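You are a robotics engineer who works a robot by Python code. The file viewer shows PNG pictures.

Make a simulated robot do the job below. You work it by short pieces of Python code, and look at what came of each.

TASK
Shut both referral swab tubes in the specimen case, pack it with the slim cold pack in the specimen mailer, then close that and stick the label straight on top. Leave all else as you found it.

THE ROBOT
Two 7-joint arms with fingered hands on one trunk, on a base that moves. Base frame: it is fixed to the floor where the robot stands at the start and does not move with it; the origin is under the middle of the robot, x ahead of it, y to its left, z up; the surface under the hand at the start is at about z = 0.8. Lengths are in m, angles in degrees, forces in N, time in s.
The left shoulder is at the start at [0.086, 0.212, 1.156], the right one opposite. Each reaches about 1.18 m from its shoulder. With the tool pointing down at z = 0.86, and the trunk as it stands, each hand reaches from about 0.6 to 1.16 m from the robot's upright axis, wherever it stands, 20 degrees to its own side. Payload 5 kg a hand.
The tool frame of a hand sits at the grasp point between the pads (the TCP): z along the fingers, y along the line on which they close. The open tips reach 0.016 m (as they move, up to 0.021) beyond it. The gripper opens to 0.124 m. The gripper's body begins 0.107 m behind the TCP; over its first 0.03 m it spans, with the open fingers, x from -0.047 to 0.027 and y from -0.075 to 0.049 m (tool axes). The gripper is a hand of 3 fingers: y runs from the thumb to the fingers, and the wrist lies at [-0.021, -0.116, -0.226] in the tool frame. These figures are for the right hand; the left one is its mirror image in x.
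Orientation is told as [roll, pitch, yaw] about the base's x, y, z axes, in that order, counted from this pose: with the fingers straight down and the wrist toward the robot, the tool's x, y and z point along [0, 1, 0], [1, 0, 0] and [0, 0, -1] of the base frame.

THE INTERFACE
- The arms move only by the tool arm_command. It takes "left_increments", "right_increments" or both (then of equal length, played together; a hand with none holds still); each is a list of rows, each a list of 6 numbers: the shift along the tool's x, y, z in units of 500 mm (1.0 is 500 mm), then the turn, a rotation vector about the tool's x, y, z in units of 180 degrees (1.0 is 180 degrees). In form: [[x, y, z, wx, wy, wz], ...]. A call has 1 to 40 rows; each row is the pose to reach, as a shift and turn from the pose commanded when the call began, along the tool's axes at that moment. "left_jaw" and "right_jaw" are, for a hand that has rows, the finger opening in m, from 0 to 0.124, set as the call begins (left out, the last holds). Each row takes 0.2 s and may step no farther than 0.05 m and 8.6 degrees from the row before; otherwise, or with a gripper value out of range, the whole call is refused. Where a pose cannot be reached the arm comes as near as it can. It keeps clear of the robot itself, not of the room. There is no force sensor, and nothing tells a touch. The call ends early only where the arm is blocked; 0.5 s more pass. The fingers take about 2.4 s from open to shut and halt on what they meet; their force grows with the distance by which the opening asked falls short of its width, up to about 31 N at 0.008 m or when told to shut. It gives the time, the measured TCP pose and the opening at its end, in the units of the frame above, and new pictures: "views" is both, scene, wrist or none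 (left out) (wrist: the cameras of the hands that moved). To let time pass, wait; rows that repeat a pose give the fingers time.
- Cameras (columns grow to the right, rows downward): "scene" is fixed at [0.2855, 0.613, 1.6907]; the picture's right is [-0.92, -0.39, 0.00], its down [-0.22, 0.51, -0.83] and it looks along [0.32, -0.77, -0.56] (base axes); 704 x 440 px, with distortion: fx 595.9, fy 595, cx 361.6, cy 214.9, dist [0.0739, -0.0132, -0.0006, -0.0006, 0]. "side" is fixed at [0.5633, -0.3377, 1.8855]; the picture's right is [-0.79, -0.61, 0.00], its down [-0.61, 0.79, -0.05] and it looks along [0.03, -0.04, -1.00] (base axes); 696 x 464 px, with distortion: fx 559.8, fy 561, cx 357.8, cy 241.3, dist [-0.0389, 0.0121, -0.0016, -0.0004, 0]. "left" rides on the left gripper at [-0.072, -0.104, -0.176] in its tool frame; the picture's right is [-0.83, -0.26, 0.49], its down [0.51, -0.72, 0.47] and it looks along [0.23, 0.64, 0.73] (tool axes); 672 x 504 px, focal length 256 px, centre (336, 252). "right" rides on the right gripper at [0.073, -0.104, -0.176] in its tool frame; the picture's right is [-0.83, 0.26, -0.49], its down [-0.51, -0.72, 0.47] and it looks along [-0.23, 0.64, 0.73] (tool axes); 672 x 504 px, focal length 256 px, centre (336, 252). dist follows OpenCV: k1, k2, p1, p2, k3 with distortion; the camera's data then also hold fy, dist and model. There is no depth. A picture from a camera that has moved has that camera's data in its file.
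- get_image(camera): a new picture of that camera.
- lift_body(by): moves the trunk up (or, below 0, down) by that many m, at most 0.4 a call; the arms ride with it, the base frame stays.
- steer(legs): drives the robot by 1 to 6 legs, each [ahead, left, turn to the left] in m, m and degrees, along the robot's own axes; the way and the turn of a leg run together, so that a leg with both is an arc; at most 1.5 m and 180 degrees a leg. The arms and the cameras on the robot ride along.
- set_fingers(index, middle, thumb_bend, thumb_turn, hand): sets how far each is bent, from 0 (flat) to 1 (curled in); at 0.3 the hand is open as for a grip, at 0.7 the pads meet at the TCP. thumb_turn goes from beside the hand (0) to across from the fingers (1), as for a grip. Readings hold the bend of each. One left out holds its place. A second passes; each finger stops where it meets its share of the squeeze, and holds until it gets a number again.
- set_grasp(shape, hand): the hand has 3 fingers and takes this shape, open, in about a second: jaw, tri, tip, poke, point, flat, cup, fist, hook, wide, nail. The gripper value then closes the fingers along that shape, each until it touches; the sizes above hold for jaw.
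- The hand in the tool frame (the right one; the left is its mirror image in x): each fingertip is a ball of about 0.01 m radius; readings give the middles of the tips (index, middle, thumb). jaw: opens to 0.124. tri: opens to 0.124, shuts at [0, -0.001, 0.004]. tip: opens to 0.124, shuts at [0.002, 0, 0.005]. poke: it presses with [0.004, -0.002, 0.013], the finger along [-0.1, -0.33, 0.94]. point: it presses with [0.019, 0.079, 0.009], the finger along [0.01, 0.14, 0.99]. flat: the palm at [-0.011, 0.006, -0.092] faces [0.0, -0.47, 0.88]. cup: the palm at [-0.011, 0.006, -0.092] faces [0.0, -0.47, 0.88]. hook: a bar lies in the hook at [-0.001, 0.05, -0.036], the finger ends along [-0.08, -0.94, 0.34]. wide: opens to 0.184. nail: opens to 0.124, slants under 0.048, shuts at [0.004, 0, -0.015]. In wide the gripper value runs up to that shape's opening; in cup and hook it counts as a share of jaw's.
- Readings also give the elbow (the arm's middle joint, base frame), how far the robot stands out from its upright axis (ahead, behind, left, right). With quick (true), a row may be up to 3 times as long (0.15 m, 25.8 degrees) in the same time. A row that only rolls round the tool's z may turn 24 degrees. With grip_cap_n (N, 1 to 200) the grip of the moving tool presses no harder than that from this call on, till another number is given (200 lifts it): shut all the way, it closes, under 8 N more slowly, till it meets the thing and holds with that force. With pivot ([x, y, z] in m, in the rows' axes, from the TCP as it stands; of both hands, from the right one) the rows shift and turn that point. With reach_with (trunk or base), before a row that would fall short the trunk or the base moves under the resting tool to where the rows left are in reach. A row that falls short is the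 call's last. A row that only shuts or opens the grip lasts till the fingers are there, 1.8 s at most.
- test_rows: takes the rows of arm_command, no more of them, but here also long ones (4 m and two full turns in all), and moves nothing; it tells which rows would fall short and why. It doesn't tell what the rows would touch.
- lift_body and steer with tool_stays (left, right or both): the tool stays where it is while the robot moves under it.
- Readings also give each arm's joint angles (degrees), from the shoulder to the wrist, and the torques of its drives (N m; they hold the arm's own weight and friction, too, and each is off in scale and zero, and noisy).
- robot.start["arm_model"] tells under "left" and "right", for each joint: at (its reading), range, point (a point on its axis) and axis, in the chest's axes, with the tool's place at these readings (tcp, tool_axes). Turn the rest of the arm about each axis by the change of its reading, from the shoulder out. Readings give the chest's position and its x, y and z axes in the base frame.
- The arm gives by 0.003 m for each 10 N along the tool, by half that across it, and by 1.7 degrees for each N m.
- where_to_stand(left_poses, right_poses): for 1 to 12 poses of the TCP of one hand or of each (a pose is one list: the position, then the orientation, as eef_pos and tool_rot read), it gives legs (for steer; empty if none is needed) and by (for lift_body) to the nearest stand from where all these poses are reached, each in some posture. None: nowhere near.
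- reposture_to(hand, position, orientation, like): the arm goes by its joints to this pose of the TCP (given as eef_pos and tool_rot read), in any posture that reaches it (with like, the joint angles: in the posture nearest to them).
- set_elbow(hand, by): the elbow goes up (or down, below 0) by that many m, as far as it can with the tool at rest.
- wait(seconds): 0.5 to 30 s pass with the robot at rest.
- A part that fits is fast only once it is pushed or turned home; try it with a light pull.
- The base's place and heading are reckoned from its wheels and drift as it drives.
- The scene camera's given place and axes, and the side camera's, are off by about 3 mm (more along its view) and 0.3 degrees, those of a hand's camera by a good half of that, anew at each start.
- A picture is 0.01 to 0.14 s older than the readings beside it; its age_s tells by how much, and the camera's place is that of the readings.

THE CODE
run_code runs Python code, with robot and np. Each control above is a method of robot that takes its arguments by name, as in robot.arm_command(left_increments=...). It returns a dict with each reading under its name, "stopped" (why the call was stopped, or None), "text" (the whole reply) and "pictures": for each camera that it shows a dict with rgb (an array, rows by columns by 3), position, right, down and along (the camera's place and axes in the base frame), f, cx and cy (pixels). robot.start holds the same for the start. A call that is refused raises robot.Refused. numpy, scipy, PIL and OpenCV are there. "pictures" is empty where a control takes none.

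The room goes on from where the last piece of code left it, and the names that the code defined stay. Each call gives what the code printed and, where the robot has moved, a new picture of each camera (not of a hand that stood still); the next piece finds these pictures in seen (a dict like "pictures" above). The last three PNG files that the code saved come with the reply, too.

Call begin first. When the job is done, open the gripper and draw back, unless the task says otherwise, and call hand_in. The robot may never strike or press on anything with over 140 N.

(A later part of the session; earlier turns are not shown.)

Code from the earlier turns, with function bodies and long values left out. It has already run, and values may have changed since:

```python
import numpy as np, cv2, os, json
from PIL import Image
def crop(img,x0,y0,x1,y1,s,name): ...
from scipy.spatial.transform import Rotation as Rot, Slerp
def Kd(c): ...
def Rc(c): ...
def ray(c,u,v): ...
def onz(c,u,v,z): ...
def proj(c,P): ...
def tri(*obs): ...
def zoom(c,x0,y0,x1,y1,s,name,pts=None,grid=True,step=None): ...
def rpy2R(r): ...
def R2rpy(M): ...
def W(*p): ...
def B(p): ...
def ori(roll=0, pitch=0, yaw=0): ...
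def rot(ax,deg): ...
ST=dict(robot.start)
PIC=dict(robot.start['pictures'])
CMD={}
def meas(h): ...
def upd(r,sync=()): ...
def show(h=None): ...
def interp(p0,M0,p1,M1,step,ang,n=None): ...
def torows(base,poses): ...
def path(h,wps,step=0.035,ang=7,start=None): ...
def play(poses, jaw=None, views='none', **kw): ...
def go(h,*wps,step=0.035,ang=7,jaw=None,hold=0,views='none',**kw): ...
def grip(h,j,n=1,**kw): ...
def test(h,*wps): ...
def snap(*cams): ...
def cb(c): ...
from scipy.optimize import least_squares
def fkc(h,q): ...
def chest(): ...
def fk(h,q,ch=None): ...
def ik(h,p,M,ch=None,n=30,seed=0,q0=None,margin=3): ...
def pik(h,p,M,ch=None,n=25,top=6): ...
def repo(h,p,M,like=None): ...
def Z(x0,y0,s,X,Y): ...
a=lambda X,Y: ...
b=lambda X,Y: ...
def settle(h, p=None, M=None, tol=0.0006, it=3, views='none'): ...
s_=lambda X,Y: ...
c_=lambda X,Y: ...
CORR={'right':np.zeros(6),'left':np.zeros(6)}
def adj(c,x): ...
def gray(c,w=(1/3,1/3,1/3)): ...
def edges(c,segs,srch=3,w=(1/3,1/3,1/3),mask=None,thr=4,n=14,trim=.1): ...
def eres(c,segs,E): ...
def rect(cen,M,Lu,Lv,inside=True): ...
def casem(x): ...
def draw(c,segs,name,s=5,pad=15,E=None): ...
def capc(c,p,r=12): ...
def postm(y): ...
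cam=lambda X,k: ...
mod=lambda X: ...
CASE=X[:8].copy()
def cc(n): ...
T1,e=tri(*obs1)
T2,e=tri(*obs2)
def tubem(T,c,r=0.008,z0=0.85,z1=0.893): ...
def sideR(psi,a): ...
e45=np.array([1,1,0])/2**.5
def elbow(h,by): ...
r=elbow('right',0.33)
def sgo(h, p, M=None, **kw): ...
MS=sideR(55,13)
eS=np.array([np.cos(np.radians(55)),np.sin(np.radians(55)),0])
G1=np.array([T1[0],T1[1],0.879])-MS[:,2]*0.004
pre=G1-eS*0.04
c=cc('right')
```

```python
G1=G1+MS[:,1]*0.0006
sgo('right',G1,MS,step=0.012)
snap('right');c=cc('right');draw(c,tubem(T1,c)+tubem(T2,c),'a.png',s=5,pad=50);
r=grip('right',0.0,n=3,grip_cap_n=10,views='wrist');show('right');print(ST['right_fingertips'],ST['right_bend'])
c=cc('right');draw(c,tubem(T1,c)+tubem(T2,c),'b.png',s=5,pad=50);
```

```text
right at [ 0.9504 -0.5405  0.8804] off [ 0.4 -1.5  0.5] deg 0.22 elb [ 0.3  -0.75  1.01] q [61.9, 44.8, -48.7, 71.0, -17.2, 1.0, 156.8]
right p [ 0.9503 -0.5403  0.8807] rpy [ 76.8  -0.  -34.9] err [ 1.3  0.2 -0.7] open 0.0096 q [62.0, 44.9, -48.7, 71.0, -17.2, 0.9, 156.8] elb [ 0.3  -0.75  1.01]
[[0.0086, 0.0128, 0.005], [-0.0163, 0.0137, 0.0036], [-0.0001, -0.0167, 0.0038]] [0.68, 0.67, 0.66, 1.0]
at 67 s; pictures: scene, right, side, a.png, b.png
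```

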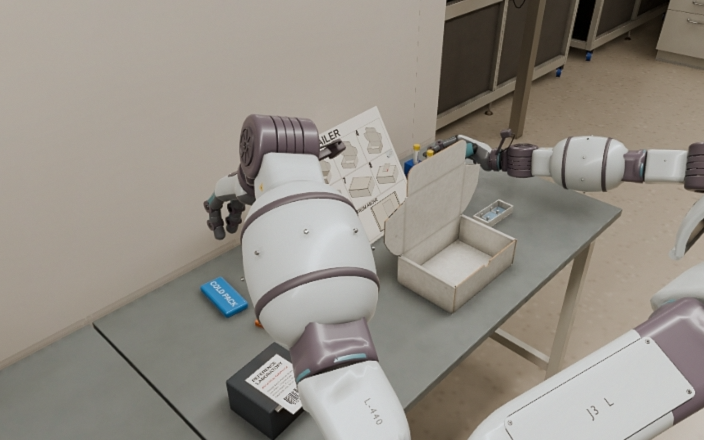

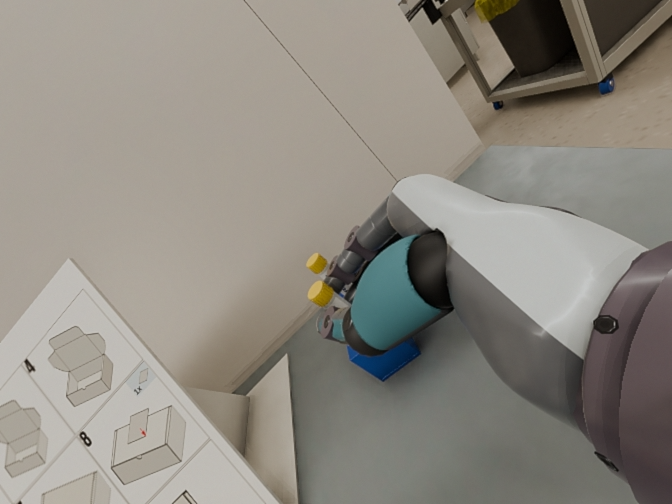

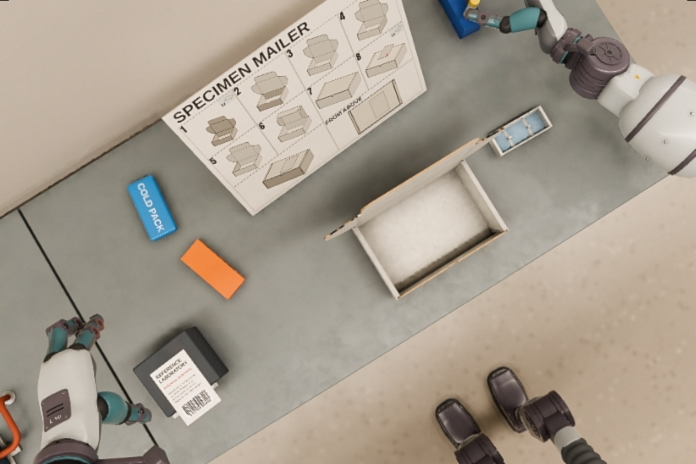

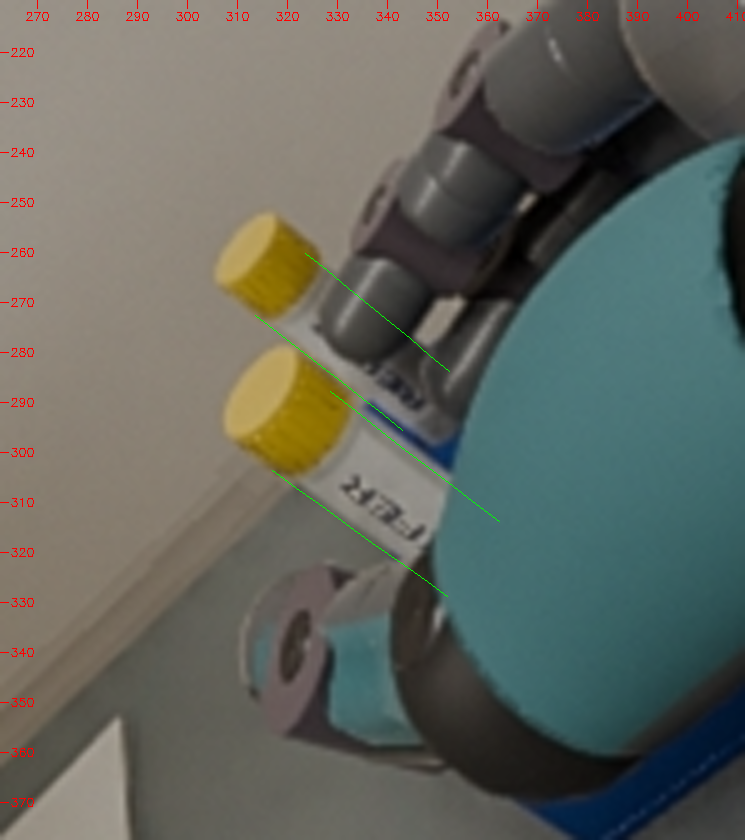

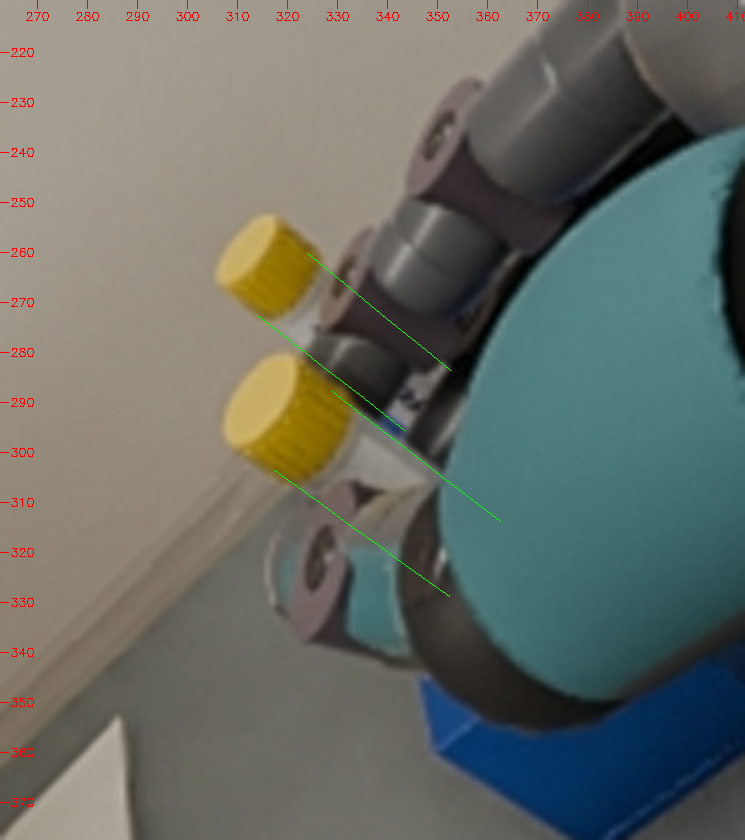

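```python
p=CMD['right'][0].copy()
go('right',(p+[0,0,0.02],None),step=0.005,hold=1,views='wrist');show('right');print(ST['right_fingertips'])
zoom(PIC['right'],270,220,450,400,5,'a.png')
snap('scene');zoom(PIC['scene'],390,115,480,185,9,'b.png');
```

```text
right p [ 0.9503 -0.5409  0.8986] rpy [ 76.8   0.1 -35.1] err [ 1.2 -0.4 -2.8] open 0.0089 q [63.9, 46.8, -51.3, 73.2, -15.4, -0.6, 157.5] elb [ 0.31 -0.76  1.03]
[[0.0074, 0.0114, 0.0055], [-0.0163, 0.0137, 0.0036], [-0.0001, -0.0167, 0.0038]]
at 68 s; pictures: scene, right, side, a.png, b.png
```

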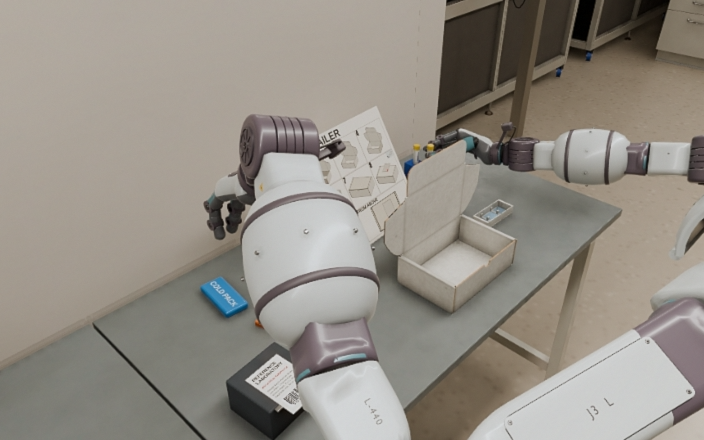

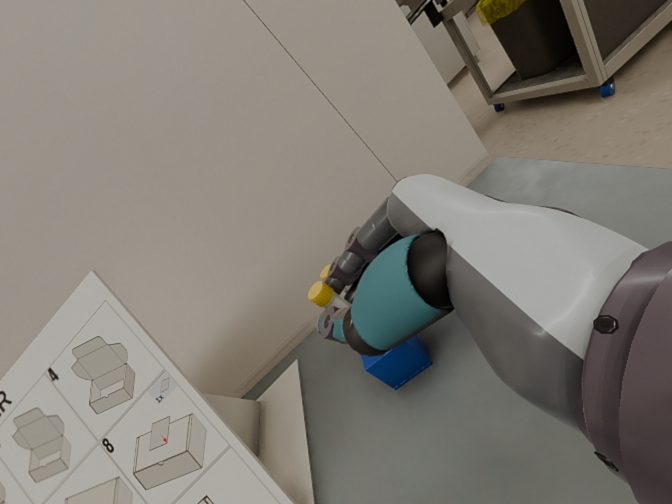

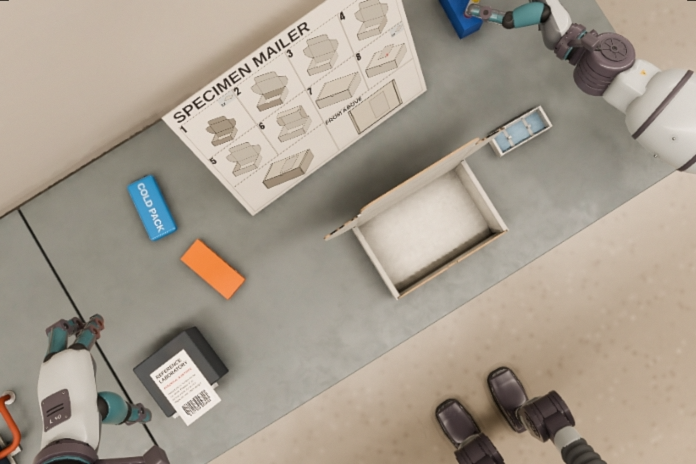

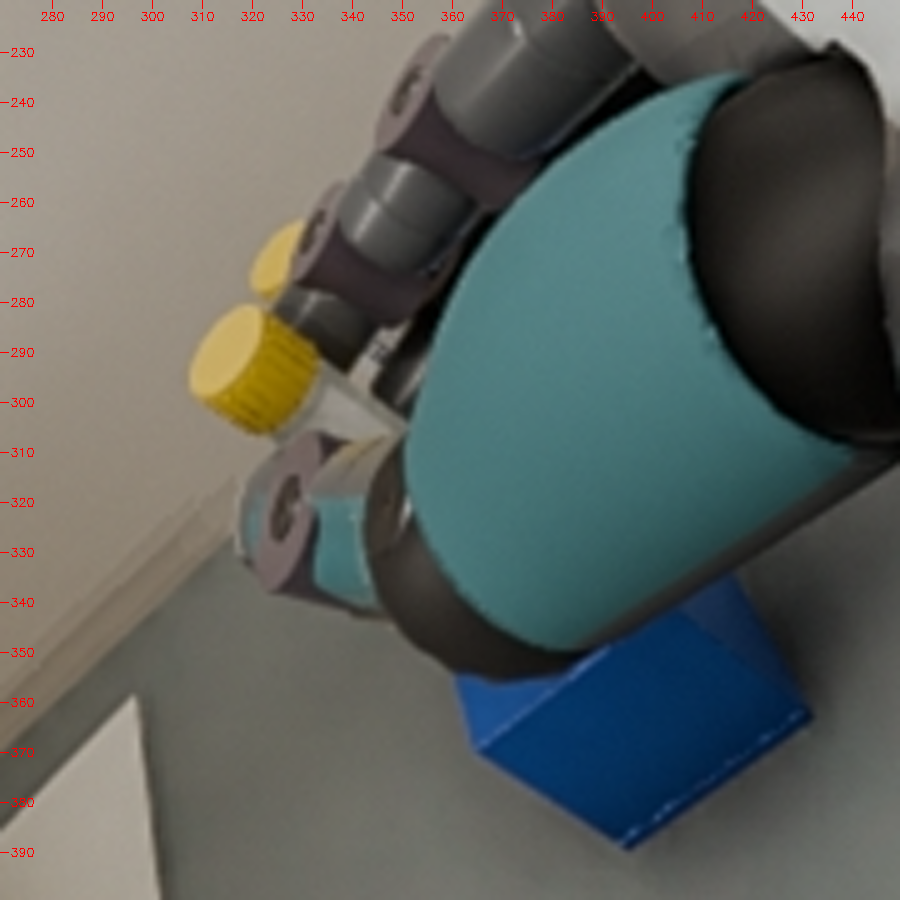

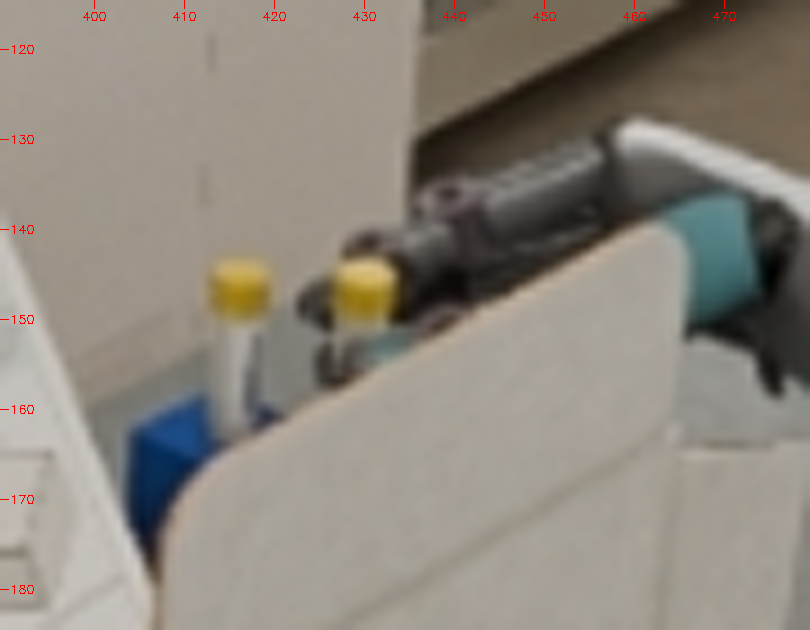

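```python
go('right',(p+[0,0,0.055],None),step=0.006)
go('right',(p+[0,0,0.12],None),step=0.02,hold=1,views='wrist');show('right');print(ST['right_fingertips'])
zoom(PIC['right'],270,220,450,400,5,'a.png')
snap('scene');zoom(PIC['scene'],390,85,490,175,9,'b.png');
```

```text
right p [ 0.9509 -0.5387  0.9972] rpy [ 76.8   0.1 -35.1] err [ 1.9  1.8 -4.2] open 0.0089 q [75.0, 54.1, -62.2, 81.5, 4.1, -6.8, 148.2] elb [ 0.31 -0.8   1.1 ]
[[0.0074, 0.0114, 0.0055], [-0.0163, 0.0137, 0.0036], [-0.0001, -0.0167, 0.0038]]
at 71 s; pictures: scene, right, side, a.png, b.png
```

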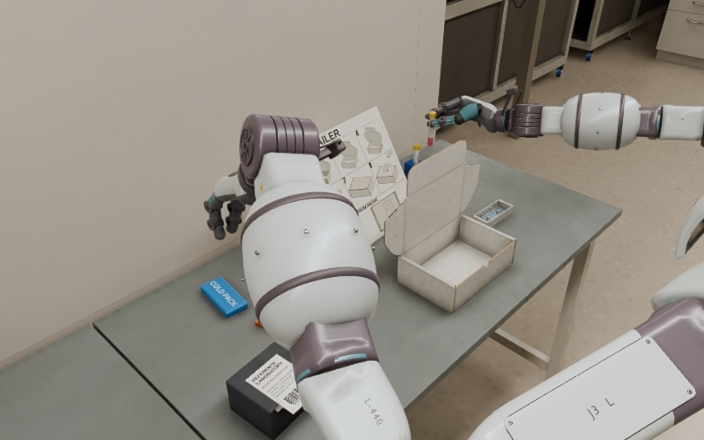

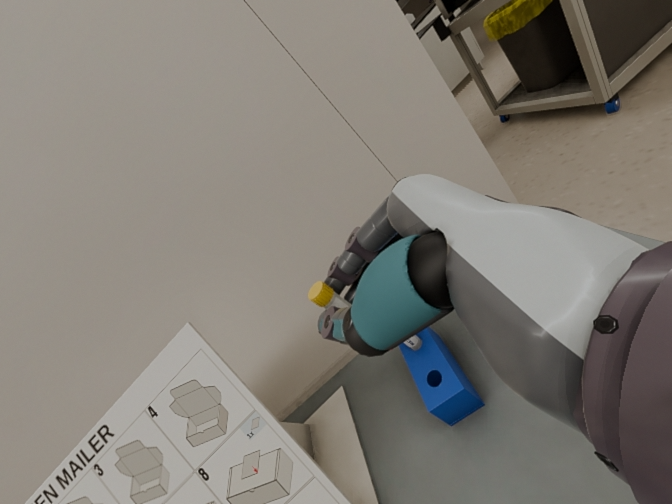

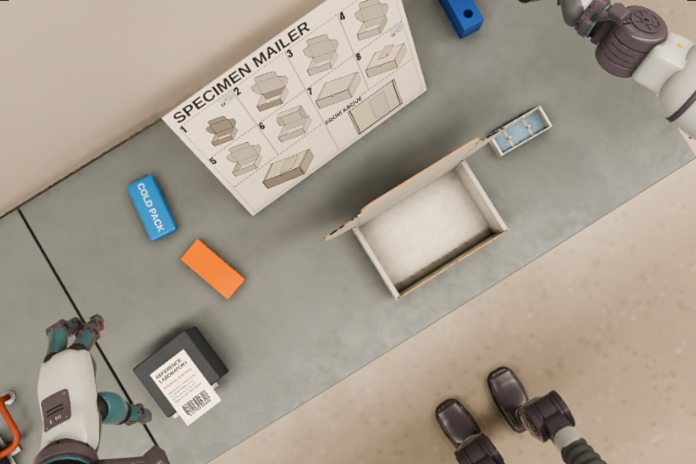

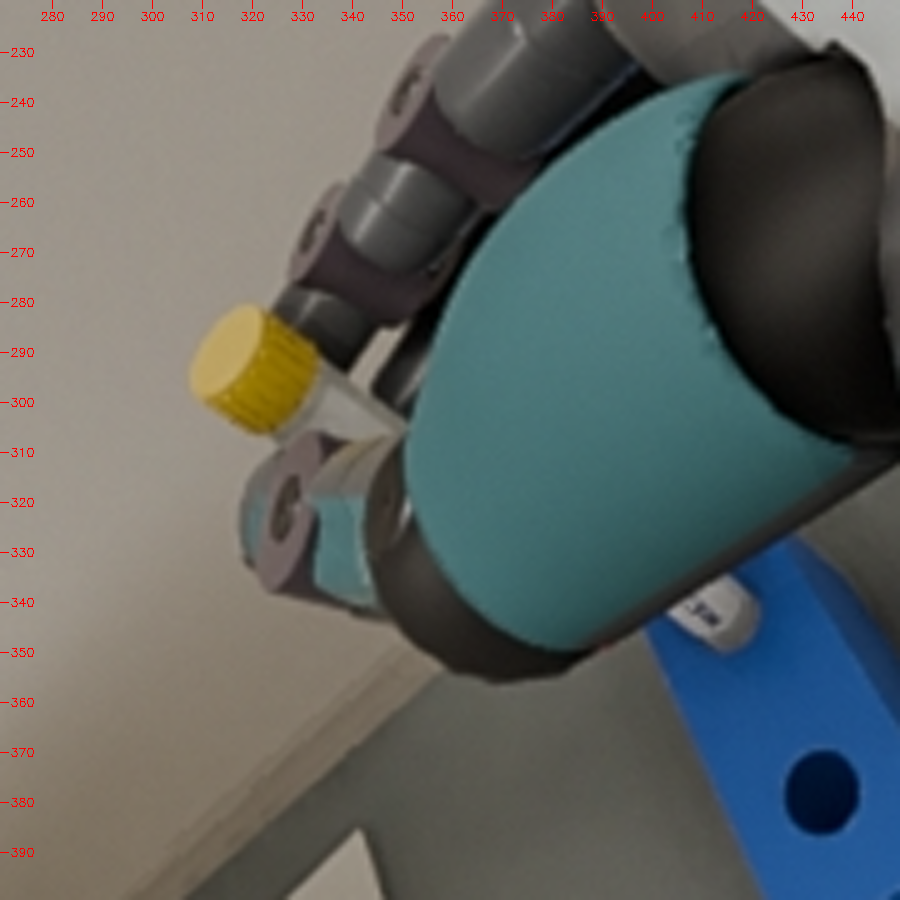

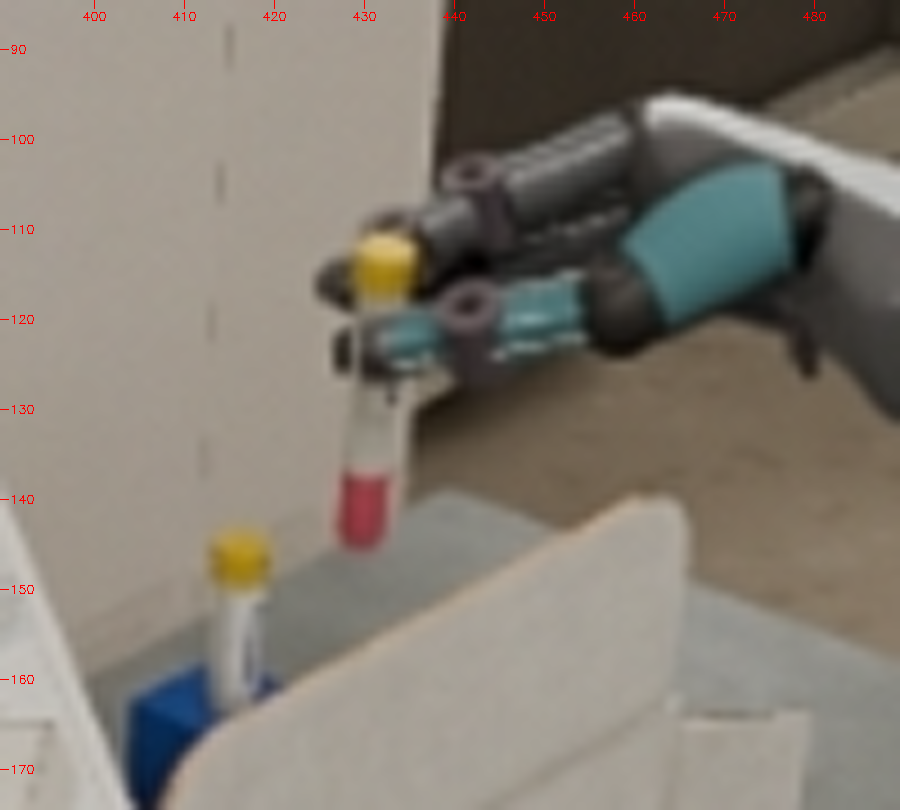

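```python
def shot(h='right',cams=('right','side','scene')):
    upd(robot.wait(seconds=0.8));snap(*cams)
    return dict(pose=meas(h),**{k:cb(k) for k in cams})
TV=[]
mp=[([0.86,-0.56,0.99],MS),([0.74,-0.58,0.97],ori(40,0,0)),([0.70,-0.58,0.95],ori(0,0,0)),([0.72,-0.58,0.95],ori(0,0,50))]
test('right',*mp)
for p_,M_ in mp:
    go('right',(p_,M_),ang=5);TV.append(shot());show('right')
rows=[]
for k in('side','scene'):
    o=[]
    for v in TV:
        u,w=proj(v[k],v['pose'][0])[0];o.append(cv2.resize(zoom(v[k],u-45,max(w-40,0),u+45,max(w-40,0)+90,4,None),(360,360)))
    rows.append(np.hstack(o))
Image.fromarray(np.vstack(rows)).save('a.png')
```

```text
every row is in reach
right fingertips at the last pose, as now bent (base frame): [[0.471, -0.787, 0.941], [0.485, -0.807, 0.943], [0.45, -0.808, 0.943]]
right p [ 0.8624 -0.5592  0.9866] rpy [ 76.8   0.  -34.8] err [ 2.4  0.8 -3.4] open 0.0088 q [58.9, 61.2, -48.3, 94.7, 1.0, -9.3, 148.2] elb [ 0.23 -0.84  1.09]
right p [ 0.7393 -0.5782  0.9674] rpy [39.8  0.   0. ] err [-0.7  1.8 -2.6] open 0.0075 q [143.3, 66.4, -147.8, 98.6, -22.4, 14.7, 165.5] elb [ 0.26 -0.86  1.35]
right p [ 0.7373 -0.5789  0.9645] rpy [38.  -0.2  0.5] err [37.3  1.1 14.5] open 0.0079 q [143.5, 66.4, -147.7, 99.1, -28.2, 14.3, 169.7] elb [ 0.26 -0.86  1.36]
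right p [ 0.7588 -0.5791  0.966 ] rpy [ 26.1 -28.1  43.8] err [38.8  0.9 16. ] open 0.0065 q [103.7, 65.5, -101.4, 77.4, -9.5, 49.9, 104.5] elb [ 0.29 -0.85  1.24]
at 82 s; pictures: scene, right, side, a.png
```

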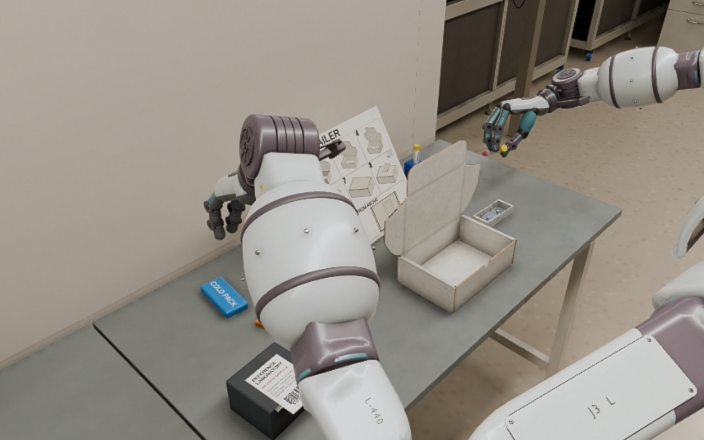

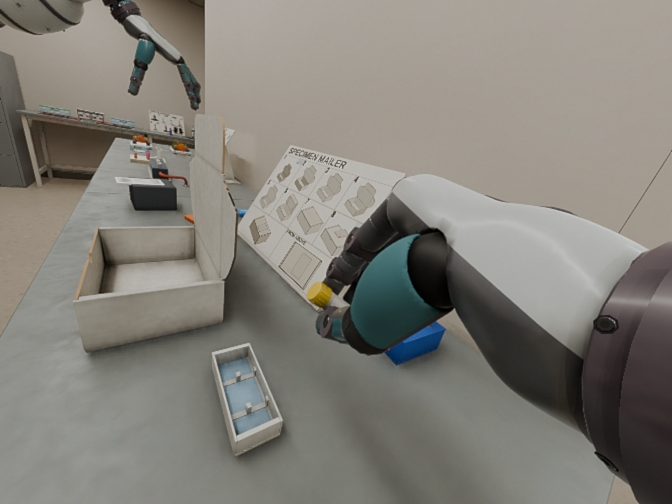

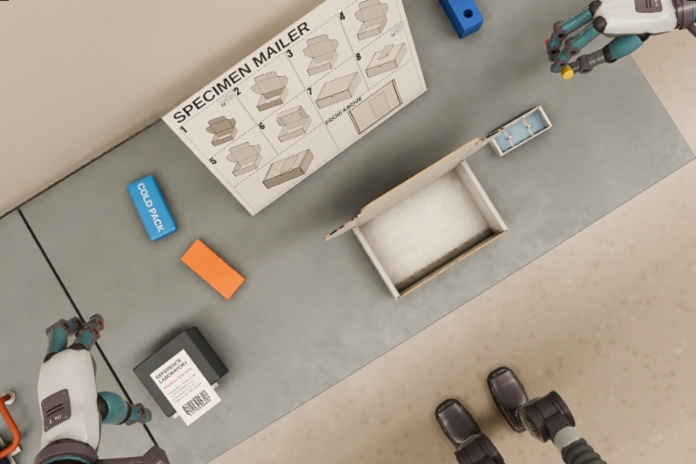

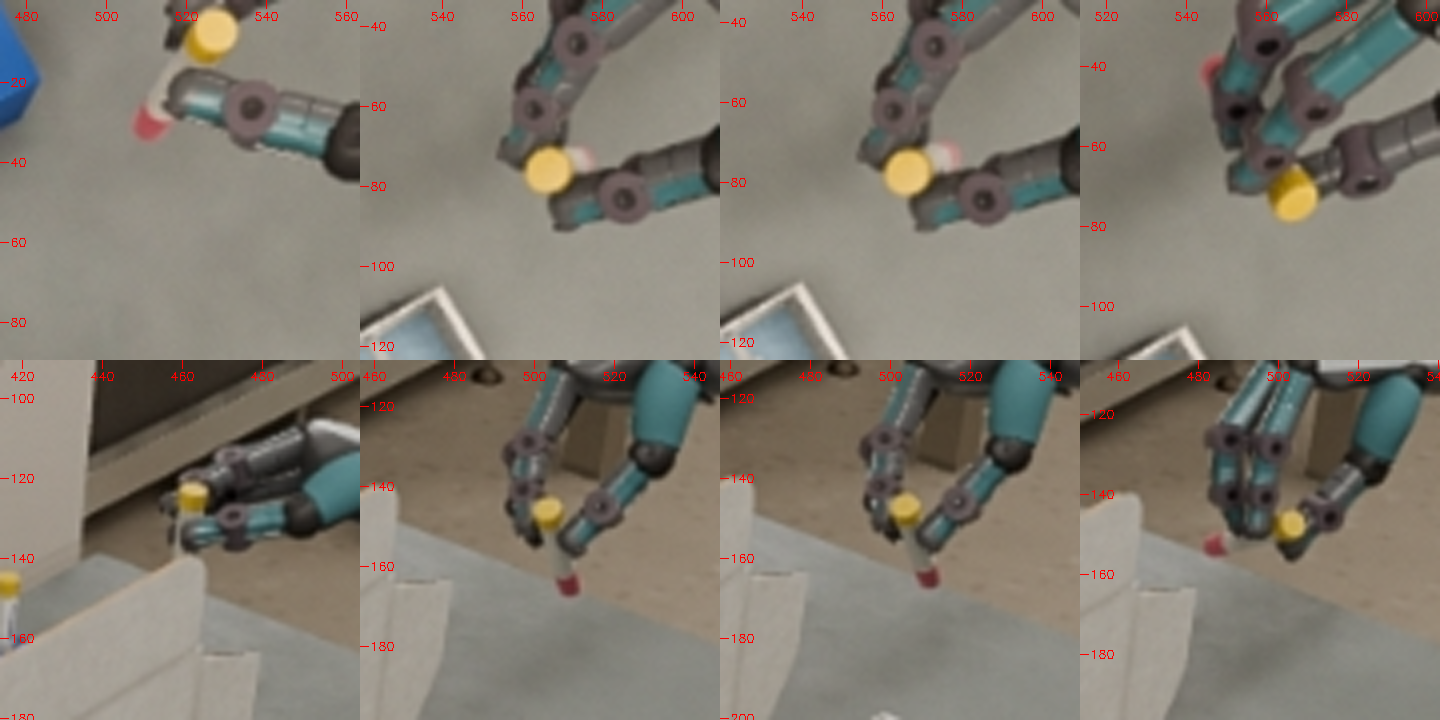

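```python
CMD['right']=meas('right')
class Short(Exception): pass
def play(poses,jaw=None,views='none',soft=False,**kw):
    n=max(len(v) for v in poses.values())
    poses={h:v+[v[-1]]*(n-len(v)) for h,v in poses.items()}
    for i in range(0,n,40):
        a=dict(kw)
        for h,v in poses.items():
            a[h+'_increments']=torows(CMD[h],v[i:i+40])
            if jaw and jaw.get(h) is not None and i==0: a[h+'_jaw']=float(jaw[h])
        if i+40>=n and views!='none': a['views']=views
        r=upd(robot.arm_command(**a))
        extra=[l for l in r['text'].split('\n') if l.split(':')[0] not in robot.start and l.strip()]
        if extra: print('TEXT:',extra)
        bad=bool(r.get('stopped')) or any('short' in l for l in extra)
        for h,v in poses.items():
            CMD[h]=v[i:i+40][-1];pm,Mm=meas(h)
            if np.linalg.norm(pm-CMD[h][0])>0.02 or Rot.from_matrix(Mm.T@CMD[h][1]).magnitude()>0.1: bad=True
        if bad:
            for h in poses: print(h,'wanted',CMD[h][0],'got',meas(h)[0],ST[h+'_joint angles']);CMD[h]=meas(h)
            if soft: return r
            raise Short()
    return r
print(ST['right_fingertips'],ST['right_bend'])
s=pik('right',[0.74,-0.60,1.0],ori(0,0,0),top=4)
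q0=np.array(ST['right_joint angles']);q1=ik('right',np.array([0.74,-0.60,1.0]),ori(),q0=np.array([70,60,-60,100,45,-55,50.]),n=1)[0][0];print(q1)
for t in np.linspace(0,1,8):
    p_,M_,pts=fk('right',q0+(q1-q0)*t);print(p_,R2rpy(M_).round(0),pts[3].round(2))
zoom(PIC['right'],290,250,400,360,8,'a.png')
```

```text
[[0.0094, 0.0127, 0.0066], [-0.0149, 0.0141, 0.0042], [0.001, -0.0182, 0.0034]] [0.68, 0.67, 0.67, 1.0]
   [ 88.  69. -66. 109.  57. -65.  43.] margin 35 elb [ 0.26 -0.87  1.21]
   [ 63.  59. -32. 109.  50. -77.  33.] margin 35 elb [ 0.26 -0.83  1.1 ]
   [ 105.   70.  -86.  109. -120.   59. -133.] margin 35 elb [ 0.26 -0.87  1.25]
   [  74.   65.  -48.  109. -126.   70. -141.] margin 31 elb [ 0.25 -0.86  1.16]
[ 77.2729  66.1931 -52.2075 108.8558  55.2212 -68.9309  39.978 ]
[ 0.7591 -0.5806  0.9647] [ 26. -28.  44.] [ 0.29 -0.85  1.24]
[ 0.8236 -0.5593  1.0033] [ 21. -38.  34.] [ 0.29 -0.85  1.22]
[ 0.8701 -0.5603  1.0342] [ 19. -42.  21.] [ 0.28 -0.85  1.21]
[ 0.8942 -0.5744  1.0489] [ 18. -42.  10.] [ 0.28 -0.85  1.2 ]
[ 0.8931 -0.5908  1.0459] [ 15. -36.   1.] [ 0.27 -0.86  1.2 ]
[ 0.8658 -0.6015  1.0304] [ 11. -26.  -3.] [ 0.27 -0.86  1.19]
[ 0.8136 -0.6035  1.0118] [  5. -14.  -3.] [ 0.26 -0.86  1.18]
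[ 0.74 -0.6   1.  ] [ 0.  0. -0.] [ 0.25 -0.86  1.17]
at 82 s; pictures: a.png
```

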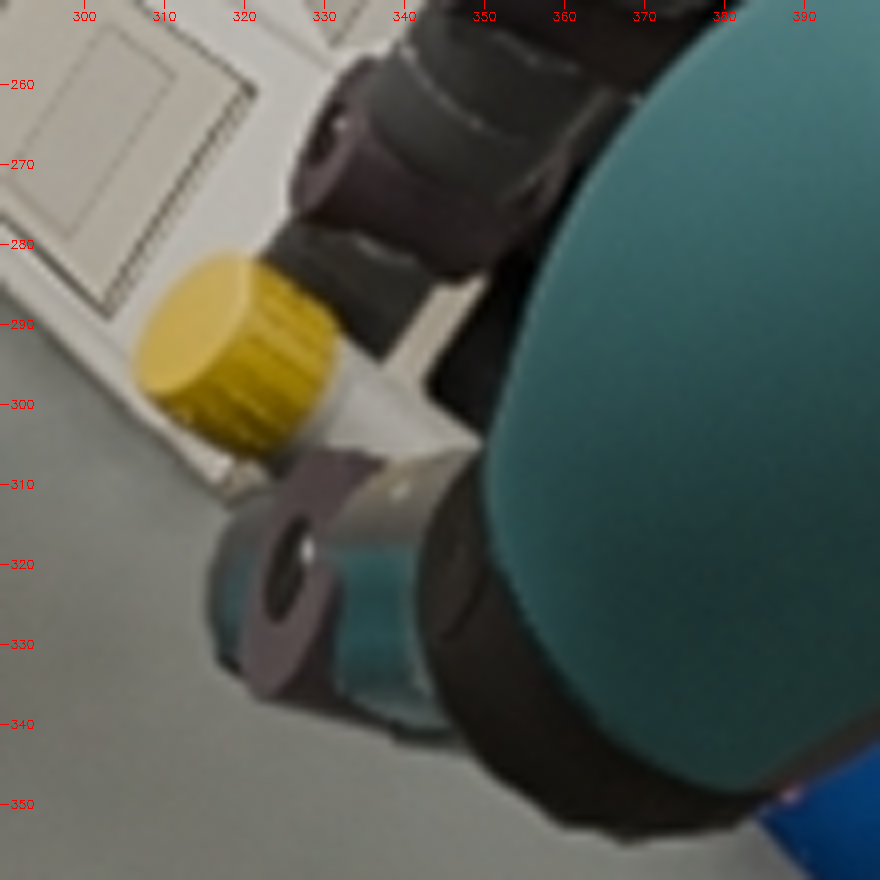

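```python
repo('right',[0.74,-0.60,1.0],ori(),q1)
for p_,M_ in [([0.70,-0.58,0.95],ori(0,0,0)),([0.72,-0.58,0.95],ori(0,0,55)),([0.70,-0.58,0.95],ori(10,-25,70))]:
    go('right',(p_,M_),ang=5);TV.append(shot());show('right')
def sheet(views,keys=('side','scene'),name='a.png'):
    rows=[]
    for k in keys:
        o=[]
        for v in views:
            u,w=proj(v[k],v['pose'][0])[0];o.append(cv2.resize(zoom(v[k],u-45,max(w-40,0),u+45,max(w-40,0)+90,4,None),(360,360)))
        rows.append(np.hstack(o))
    Image.fromarray(np.vstack(rows)).save(name)
sheet(TV[4:])
```

```text
Traceback (most recent call last):
  File "code26", line 2, in <module>
    repo('right',[0.74,-0.60,1.0],ori(),q1)
    ~~~~^^^^^^^^^^^^^^^^^^^^^^^^^^^^^^^^^^^
  File "code8", line 5, in repo
    r=upd(robot.reposture_to(**a),sync=('left','right'));show(h);return r
          ~~~~~~~~~~~~~~~~~~^^^^^
Refused: it found no way there; nothing moved
at 82 s; pictures: scene, side
```

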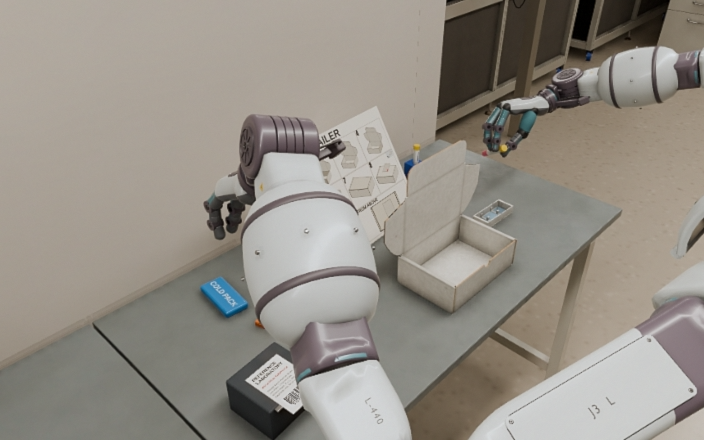

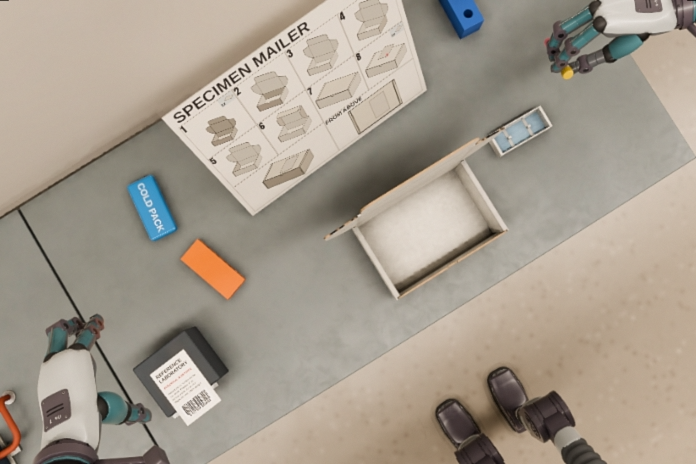

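```python
def jpath(h,q1,n=None,t0=0,t1=1):
    q0=np.array(ST[h+'_joint angles']);q1=np.array(q1,float)
    n=n or int(np.abs(q1-q0).max()/4)+1
    return [fk(h,q0+(q1-q0)*t)[:2] for t in np.linspace(t0,t1,n+1)[1:]]
for frac in(0.35,0.5,1.0):
    ps=jpath('right',q1,n=12,t1=frac)
    play({'right':ps});show('right')
```

```text
TEXT: ["right joints allow a turn about the tool's z of: [180.0, -360.0]"]
right p [ 0.8837 -0.5681  1.0426] rpy [ 18.8 -42.7  16. ] err [-0.2 -2.5 -0.5] open 0.0064 q [94.0, 65.9, -83.2, 88.3, 10.8, 8.5, 84.0] elb [ 0.28 -0.85  1.21]
TEXT: ["right joints allow a turn about the tool's z of: [150.0, -360.0]"]
right p [ 0.8765 -0.6019  1.0346] rpy [ 12.5 -29.9  -3. ] err [-0.3 -0.5  0.1] open 0.0064 q [104.2, 67.6, -91.7, 98.9, 25.9, -26.3, 77.3] elb [ 0.28 -0.86  1.24]
TEXT: ["right joints allow a turn about the tool's z of: [130.0, -200.0]"]
right p [ 0.7371 -0.5989  0.9948] rpy [0.1 0.1 0. ] err [-1.2 -1.   0.6] open 0.0064 q [115.9, 70.1, -99.8, 109.2, 60.9, -55.6, 49.5] elb [ 0.26 -0.87  1.28]
at 90 s; pictures: scene, right, side
```

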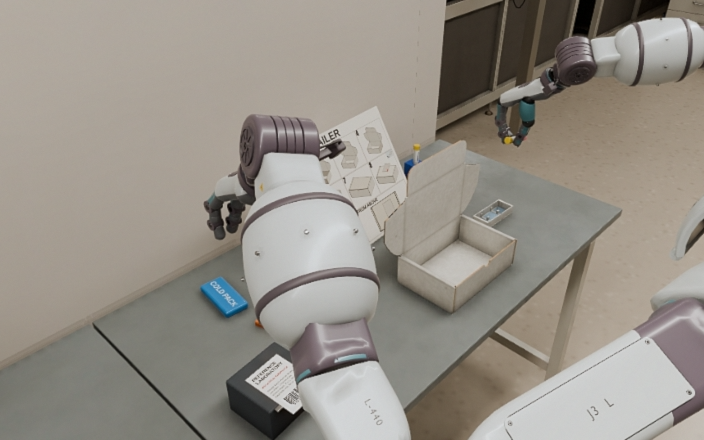

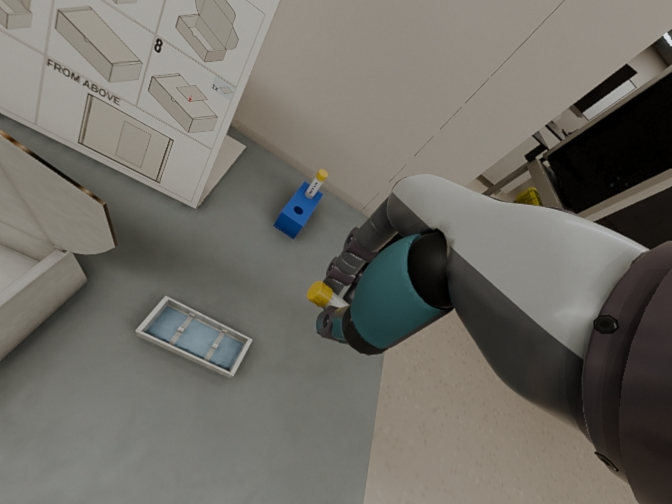

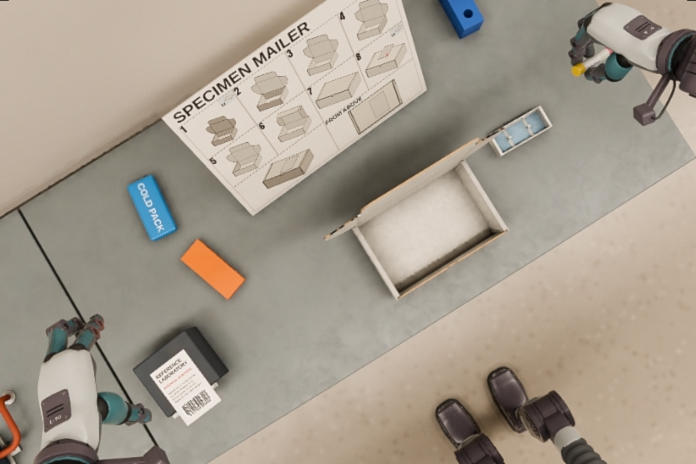

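```python
robot.start["right joints allow a turn about the tool's z of"]=None;robot.start["left joints allow a turn about the tool's z of"]=None
for p_,M_ in [([0.70,-0.58,0.95],ori(0,0,0)),([0.72,-0.58,0.95],ori(0,0,55)),([0.72,-0.56,0.95],ori(-10,10,75))]:
    go('right',(p_,M_),ang=5);TV.append(shot());show('right')
def sheet(views,keys=('side','scene'),name='a.png'):
    rows=[]
    for k in keys:
        o=[]
        for v in views:
            u,w=proj(v[k],v['pose'][0])[0];o.append(cv2.resize(zoom(v[k],u-45,max(w-40,0),u+45,max(w-40,0)+90,4,None),(360,360)))
        rows.append(np.hstack(o))
    Image.fromarray(np.vstack(rows)).save(name)
sheet(TV[4:])
```

```text
right p [ 0.6982 -0.5817  0.9482] rpy [ 0.1  0.2 -0. ] err [-1.8 -1.7 -1.8] open 0.0064 q [114.0, 72.0, -103.1, 114.9, 53.8, -53.9, 56.6] elb [ 0.24 -0.88  1.27]
right p [ 0.7197 -0.5802  0.9508] rpy [-0.  -0.2 54.9] err [-0.3 -0.2  0.8] open 0.0069 q [109.8, 68.3, -98.1, 96.3, 109.0, -46.7, -36.8] elb [ 0.27 -0.86  1.26]
right p [ 0.72   -0.5617  0.9495] rpy [-10.    9.8  75. ] err [ 0.  -1.7 -0.5] open 0.007 q [114.3, 64.2, -100.7, 98.5, 102.4, -54.0, -50.1] elb [ 0.31 -0.85  1.27]
at 98 s; pictures: scene, right, side, a.png
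```

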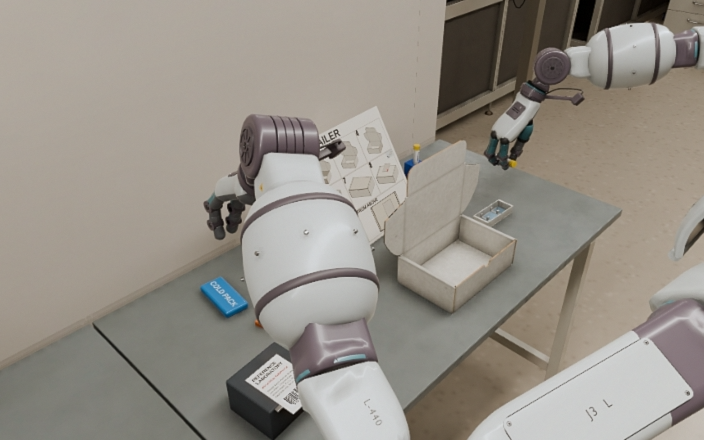

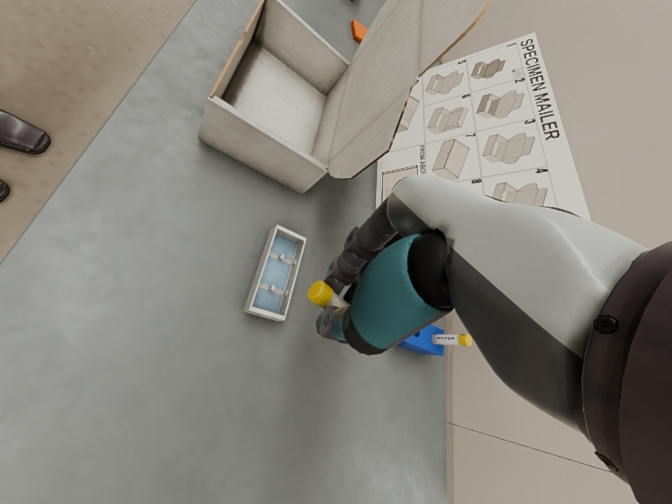

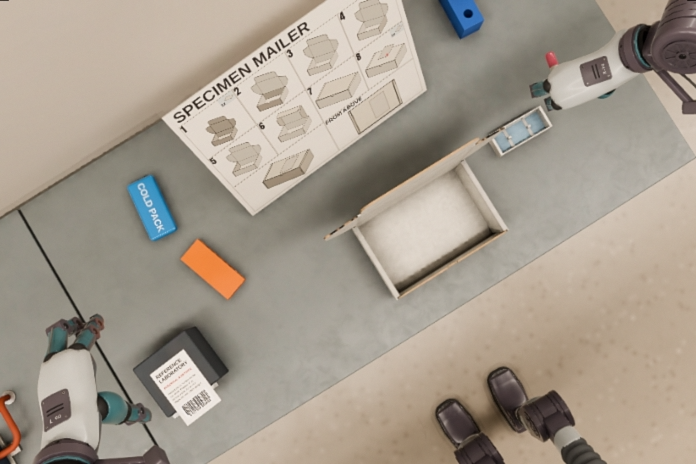

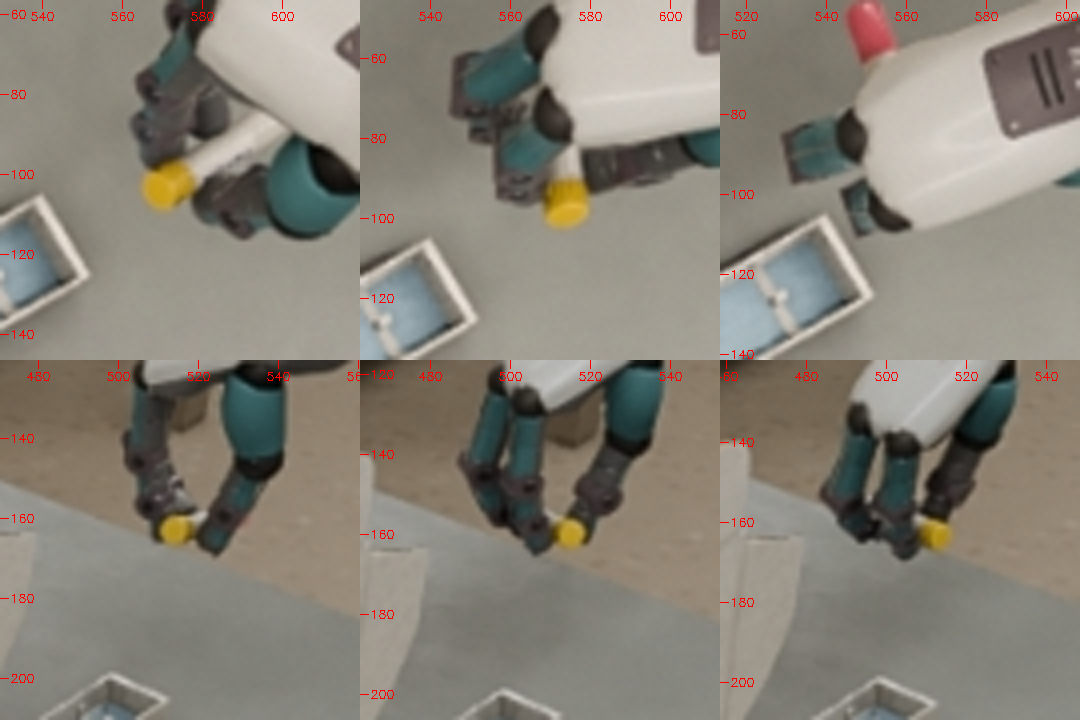

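```python
def blob(c,uv,kind,r=12):
    im=c['rgb'].astype(float);y,x=np.mgrid[:im.shape[0],:im.shape[1]]
    f=(im[...,0]+im[...,1])/2-im[...,2] if kind=='y' else im[...,0]-im[...,1]
    if kind=='r': f=f*(im[...,2]>im[...,1]-15)
    f=f*((x-uv[0])**2+(y-uv[1])**2<r*r);mx=f.max()
    m=np.clip((f-mx*.3)/(mx*.25),0,1)
    return np.array([(m*x).sum(),(m*y).sum()])/m.sum(),m.sum(),mx
tl=lambda v,p:v['pose'][0]+v['pose'][1]@p
cap0=np.array([0.019,-0.002,0.0]);red0=np.array([-0.058,-0.002,0.018])
OB=[]
for i,v in enumerate(TV):
    OB.append((i,'right','y',blob(v['right'],proj(v['right'],tl(v,cap0))[0],'y',22)[0]))
for k,kind,ids in[('side','y',[0,1,2,4,5]),('scene','y',range(7)),('side','r',[0,6]),('scene','r',[1,2,3])]:
    for i in ids:
        v=TV[i];uv0=proj(v[k],tl(v,cap0 if kind=='y' else red0))[0];b_=blob(v[k],uv0,kind,14);print(k,kind,i,uv0.round(1),b_);OB.append((i,k,kind,b_[0]))
CORR['side']=np.zeros(6);CORR['scene']=np.zeros(6)
sdc=cb(seen['side']) if 'side' in seen else TV[-1]['side'];sdc=TV[4]['side'];scc=TV[4]['scene']
cs=[(sdc,*Z(475,95,10,655,103),CASE[:3]+rot('z',CASE[3])@[.023,-.058,0]),(sdc,*Z(475,95,10,777,308),CASE[:3]+rot('z',CASE[3])@[-.023,-.058,0]),(sdc,*Z(475,95,10,262,612),CASE[:3]+rot('z',CASE[3])@[-.023,.058,0])]
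cs2=[(scc,*Z(375,130,6,745,417),CASE[:3]+rot('z',CASE[3])@[.023,-.058,0]),(scc,*Z(375,130,6,830,455),CASE[:3]+rot('z',CASE[3])@[-.023,-.058,0]),(scc,*Z(375,130,6,588,515),CASE[:3]+rot('z',CASE[3])@[.023,.058,0])]
def f(x):
    C={'right':CORR['right'],'side':x[6:12],'scene':x[12:18]};r=[]
    for i,k,kind,uv in OB:
        r+=list((proj(adj(TV[i][k],C[k]),tl(TV[i],x[:3] if kind=='y' else x[3:6]))[0]-uv)/(.5 if k!='right' else 1.5))
    for c,u,v,P_ in cs:r+=list((proj(adj(c,C['side']),P_)[0]-[u,v])/.4)
    for c,u,v,P_ in cs2:r+=list((proj(adj(c,C['scene']),P_)[0]-[u,v])/.4)
    return np.r_[r,x[6:]/np.tile([5,5,6,.4,.4,.5],2)]
s=least_squares(f,np.r_[cap0,red0,np.zeros(12)],x_scale=np.r_[[1e-3]*6,np.tile([1,1,1,.1,.1,.1],2)],loss='soft_l1');x=s.x
print(x,s.fun.round(1),np.sqrt(np.diag(np.linalg.inv(s.jac.T@s.jac)))[:6])
d=x[3:6]-x[:3];print(np.linalg.norm(d),d/np.linalg.norm(d))
```

```text
side y 0 [520.3   9.5] (array([526.0562,   8.8312]), np.float64(131.8106761565836), np.float64(140.5))
side y 1 [561.2  77.4] (array([566.7959,  76.0936]), np.float64(128.75094339622643), np.float64(106.0))
side y 2 [561.4  79.1] (array([566.692,  77.484]), np.float64(128.92075471698115), np.float64(106.0))
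side y 4 [567.1 104.1] (array([571.6022, 102.8838]), np.float64(117.10062893081762), np.float64(159.0))
side y 5 [569.5  97.8] (array([574.1336,  96.3167]), np.float64(115.8553745928339), np.float64(153.5))
scene y 0 [459.6 125.3] (array([462.5451, 125.2123]), np.float64(42.44878048780488), np.float64(123.0))
scene y 1 [501.  147.8] (array([503.8367, 146.8316]), np.float64(60.92941176470589), np.float64(102.0))
scene y 2 [501.6 149.2] (array([504.2174, 147.9277]), np.float64(61.90746268656716), np.float64(100.5))
scene y 3 [500.3 148.7] (array([502.6912, 147.8284]), np.float64(55.89099526066351), np.float64(105.5))
scene y 4 [513. 164.] (array([514.6614, 163.0857]), np.float64(50.534831460674155), np.float64(133.5))
scene y 5 [512.6 161.1] (array([514.929 , 160.0414]), np.float64(51.0), np.float64(135.0))
scene y 6 [510.5 164.4] (array([512.664 , 163.1305]), np.float64(47.312635379061376), np.float64(138.5))
side r 0 [507.4  30.1] (array([510.8069,  30.8696]), np.float64(54.52765957446808), np.float64(94.0))
side r 6 [549.1  60.2] (array([550.9552,  58.838 ]), np.float64(138.84285714285716), np.float64(112.0))
scene r 1 [507.8 163. ] (array([509.1459, 164.7341]), np.float64(31.179661016949154), np.float64(59.0))
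scene r 2 [508.7 163.4] (array([510.1106, 164.822 ]), np.float64(30.87169811320755), np.float64(53.0))
scene r 3 [485.1 152.8] (array([484.1787, 152.7652]), np.float64(30.100000000000005), np.float64(72.0))
[ 0.0193 -0.0018 -0.0027 -0.0624  0.0001  0.0209 -2.8984 -0.2207 -5.3889 -0.1152 -0.3253  0.0277 -1.475   0.9471 -2.3453  0.0371 -0.1567  0.0627] [-0.3  0.3  0.7 -0.6  0.4 -0.   0.3  0.3  0.7  0.5 -1.2  1.1  0.4  0.8  0.6  0.3 -0.4 -0.5  0.  -0.   0.   0.2 -0.   1.1  0.1 -0.6 -0.8 -0.2 -0.4
  0.3  0.2 -0.5  0.9 -0.2 -0.3  0.2  0.1  0.9 -1.7 -2.4  0.1 -2.1  0.1 -1.4 -0.  -0.7  2.2  1.  -0.2  1.   0.   0.7  0.7 -0.3 -1.  -0.2  0.1  0.2
 -0.1  1.1 -0.6 -0.  -0.9 -0.3 -0.8  0.1 -0.3  0.2 -0.4  0.1 -0.4  0.1] [0.0005 0.0005 0.0007 0.0018 0.0008 0.0012]
0.08508874293226963 [-0.9605  0.022   0.2774]
at 98 s; pictures: none, as the robot has not moved
```

```python
CORR['side']=x[6:12].copy();CORR['scene']=x[12:18].copy()
capT=x[:3].copy();dT=d/np.linalg.norm(d)
def tubeseg(c,top,bot,r=0.008):
    a=(bot-top);a/=np.linalg.norm(a);n=np.cross(top-c['position'],a);n/=np.linalg.norm(n)
    return [(top+n*r,bot+n*r,top),(top-n*r,bot-n*r,top),(bot+n*r,bot-n*r,top),(top+n*r,top-n*r,bot)]
def tubeshow(items,capT,dT,L=0.1,name='a.png'):
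    o=[]
    for v,k in items:
        c=adj(v[k],CORR[k]);top=tl(v,capT-dT*0.007);bot=tl(v,capT+dT*(L-0.007))
        im=draw(c,tubeseg(c,top,bot),None,s=9,pad=10);cv=np.zeros((620,480,3),np.uint8);im=im[:620,:480];cv[:im.shape[0],:im.shape[1]]=im;o.append(cv)
    Image.fromarray(np.hstack(o)).save(name)
tubeshow([(TV[6],'side'),(TV[0],'side'),(TV[3],'scene')],capT,dT)
```

```text
at 98 s; pictures: a.png
```

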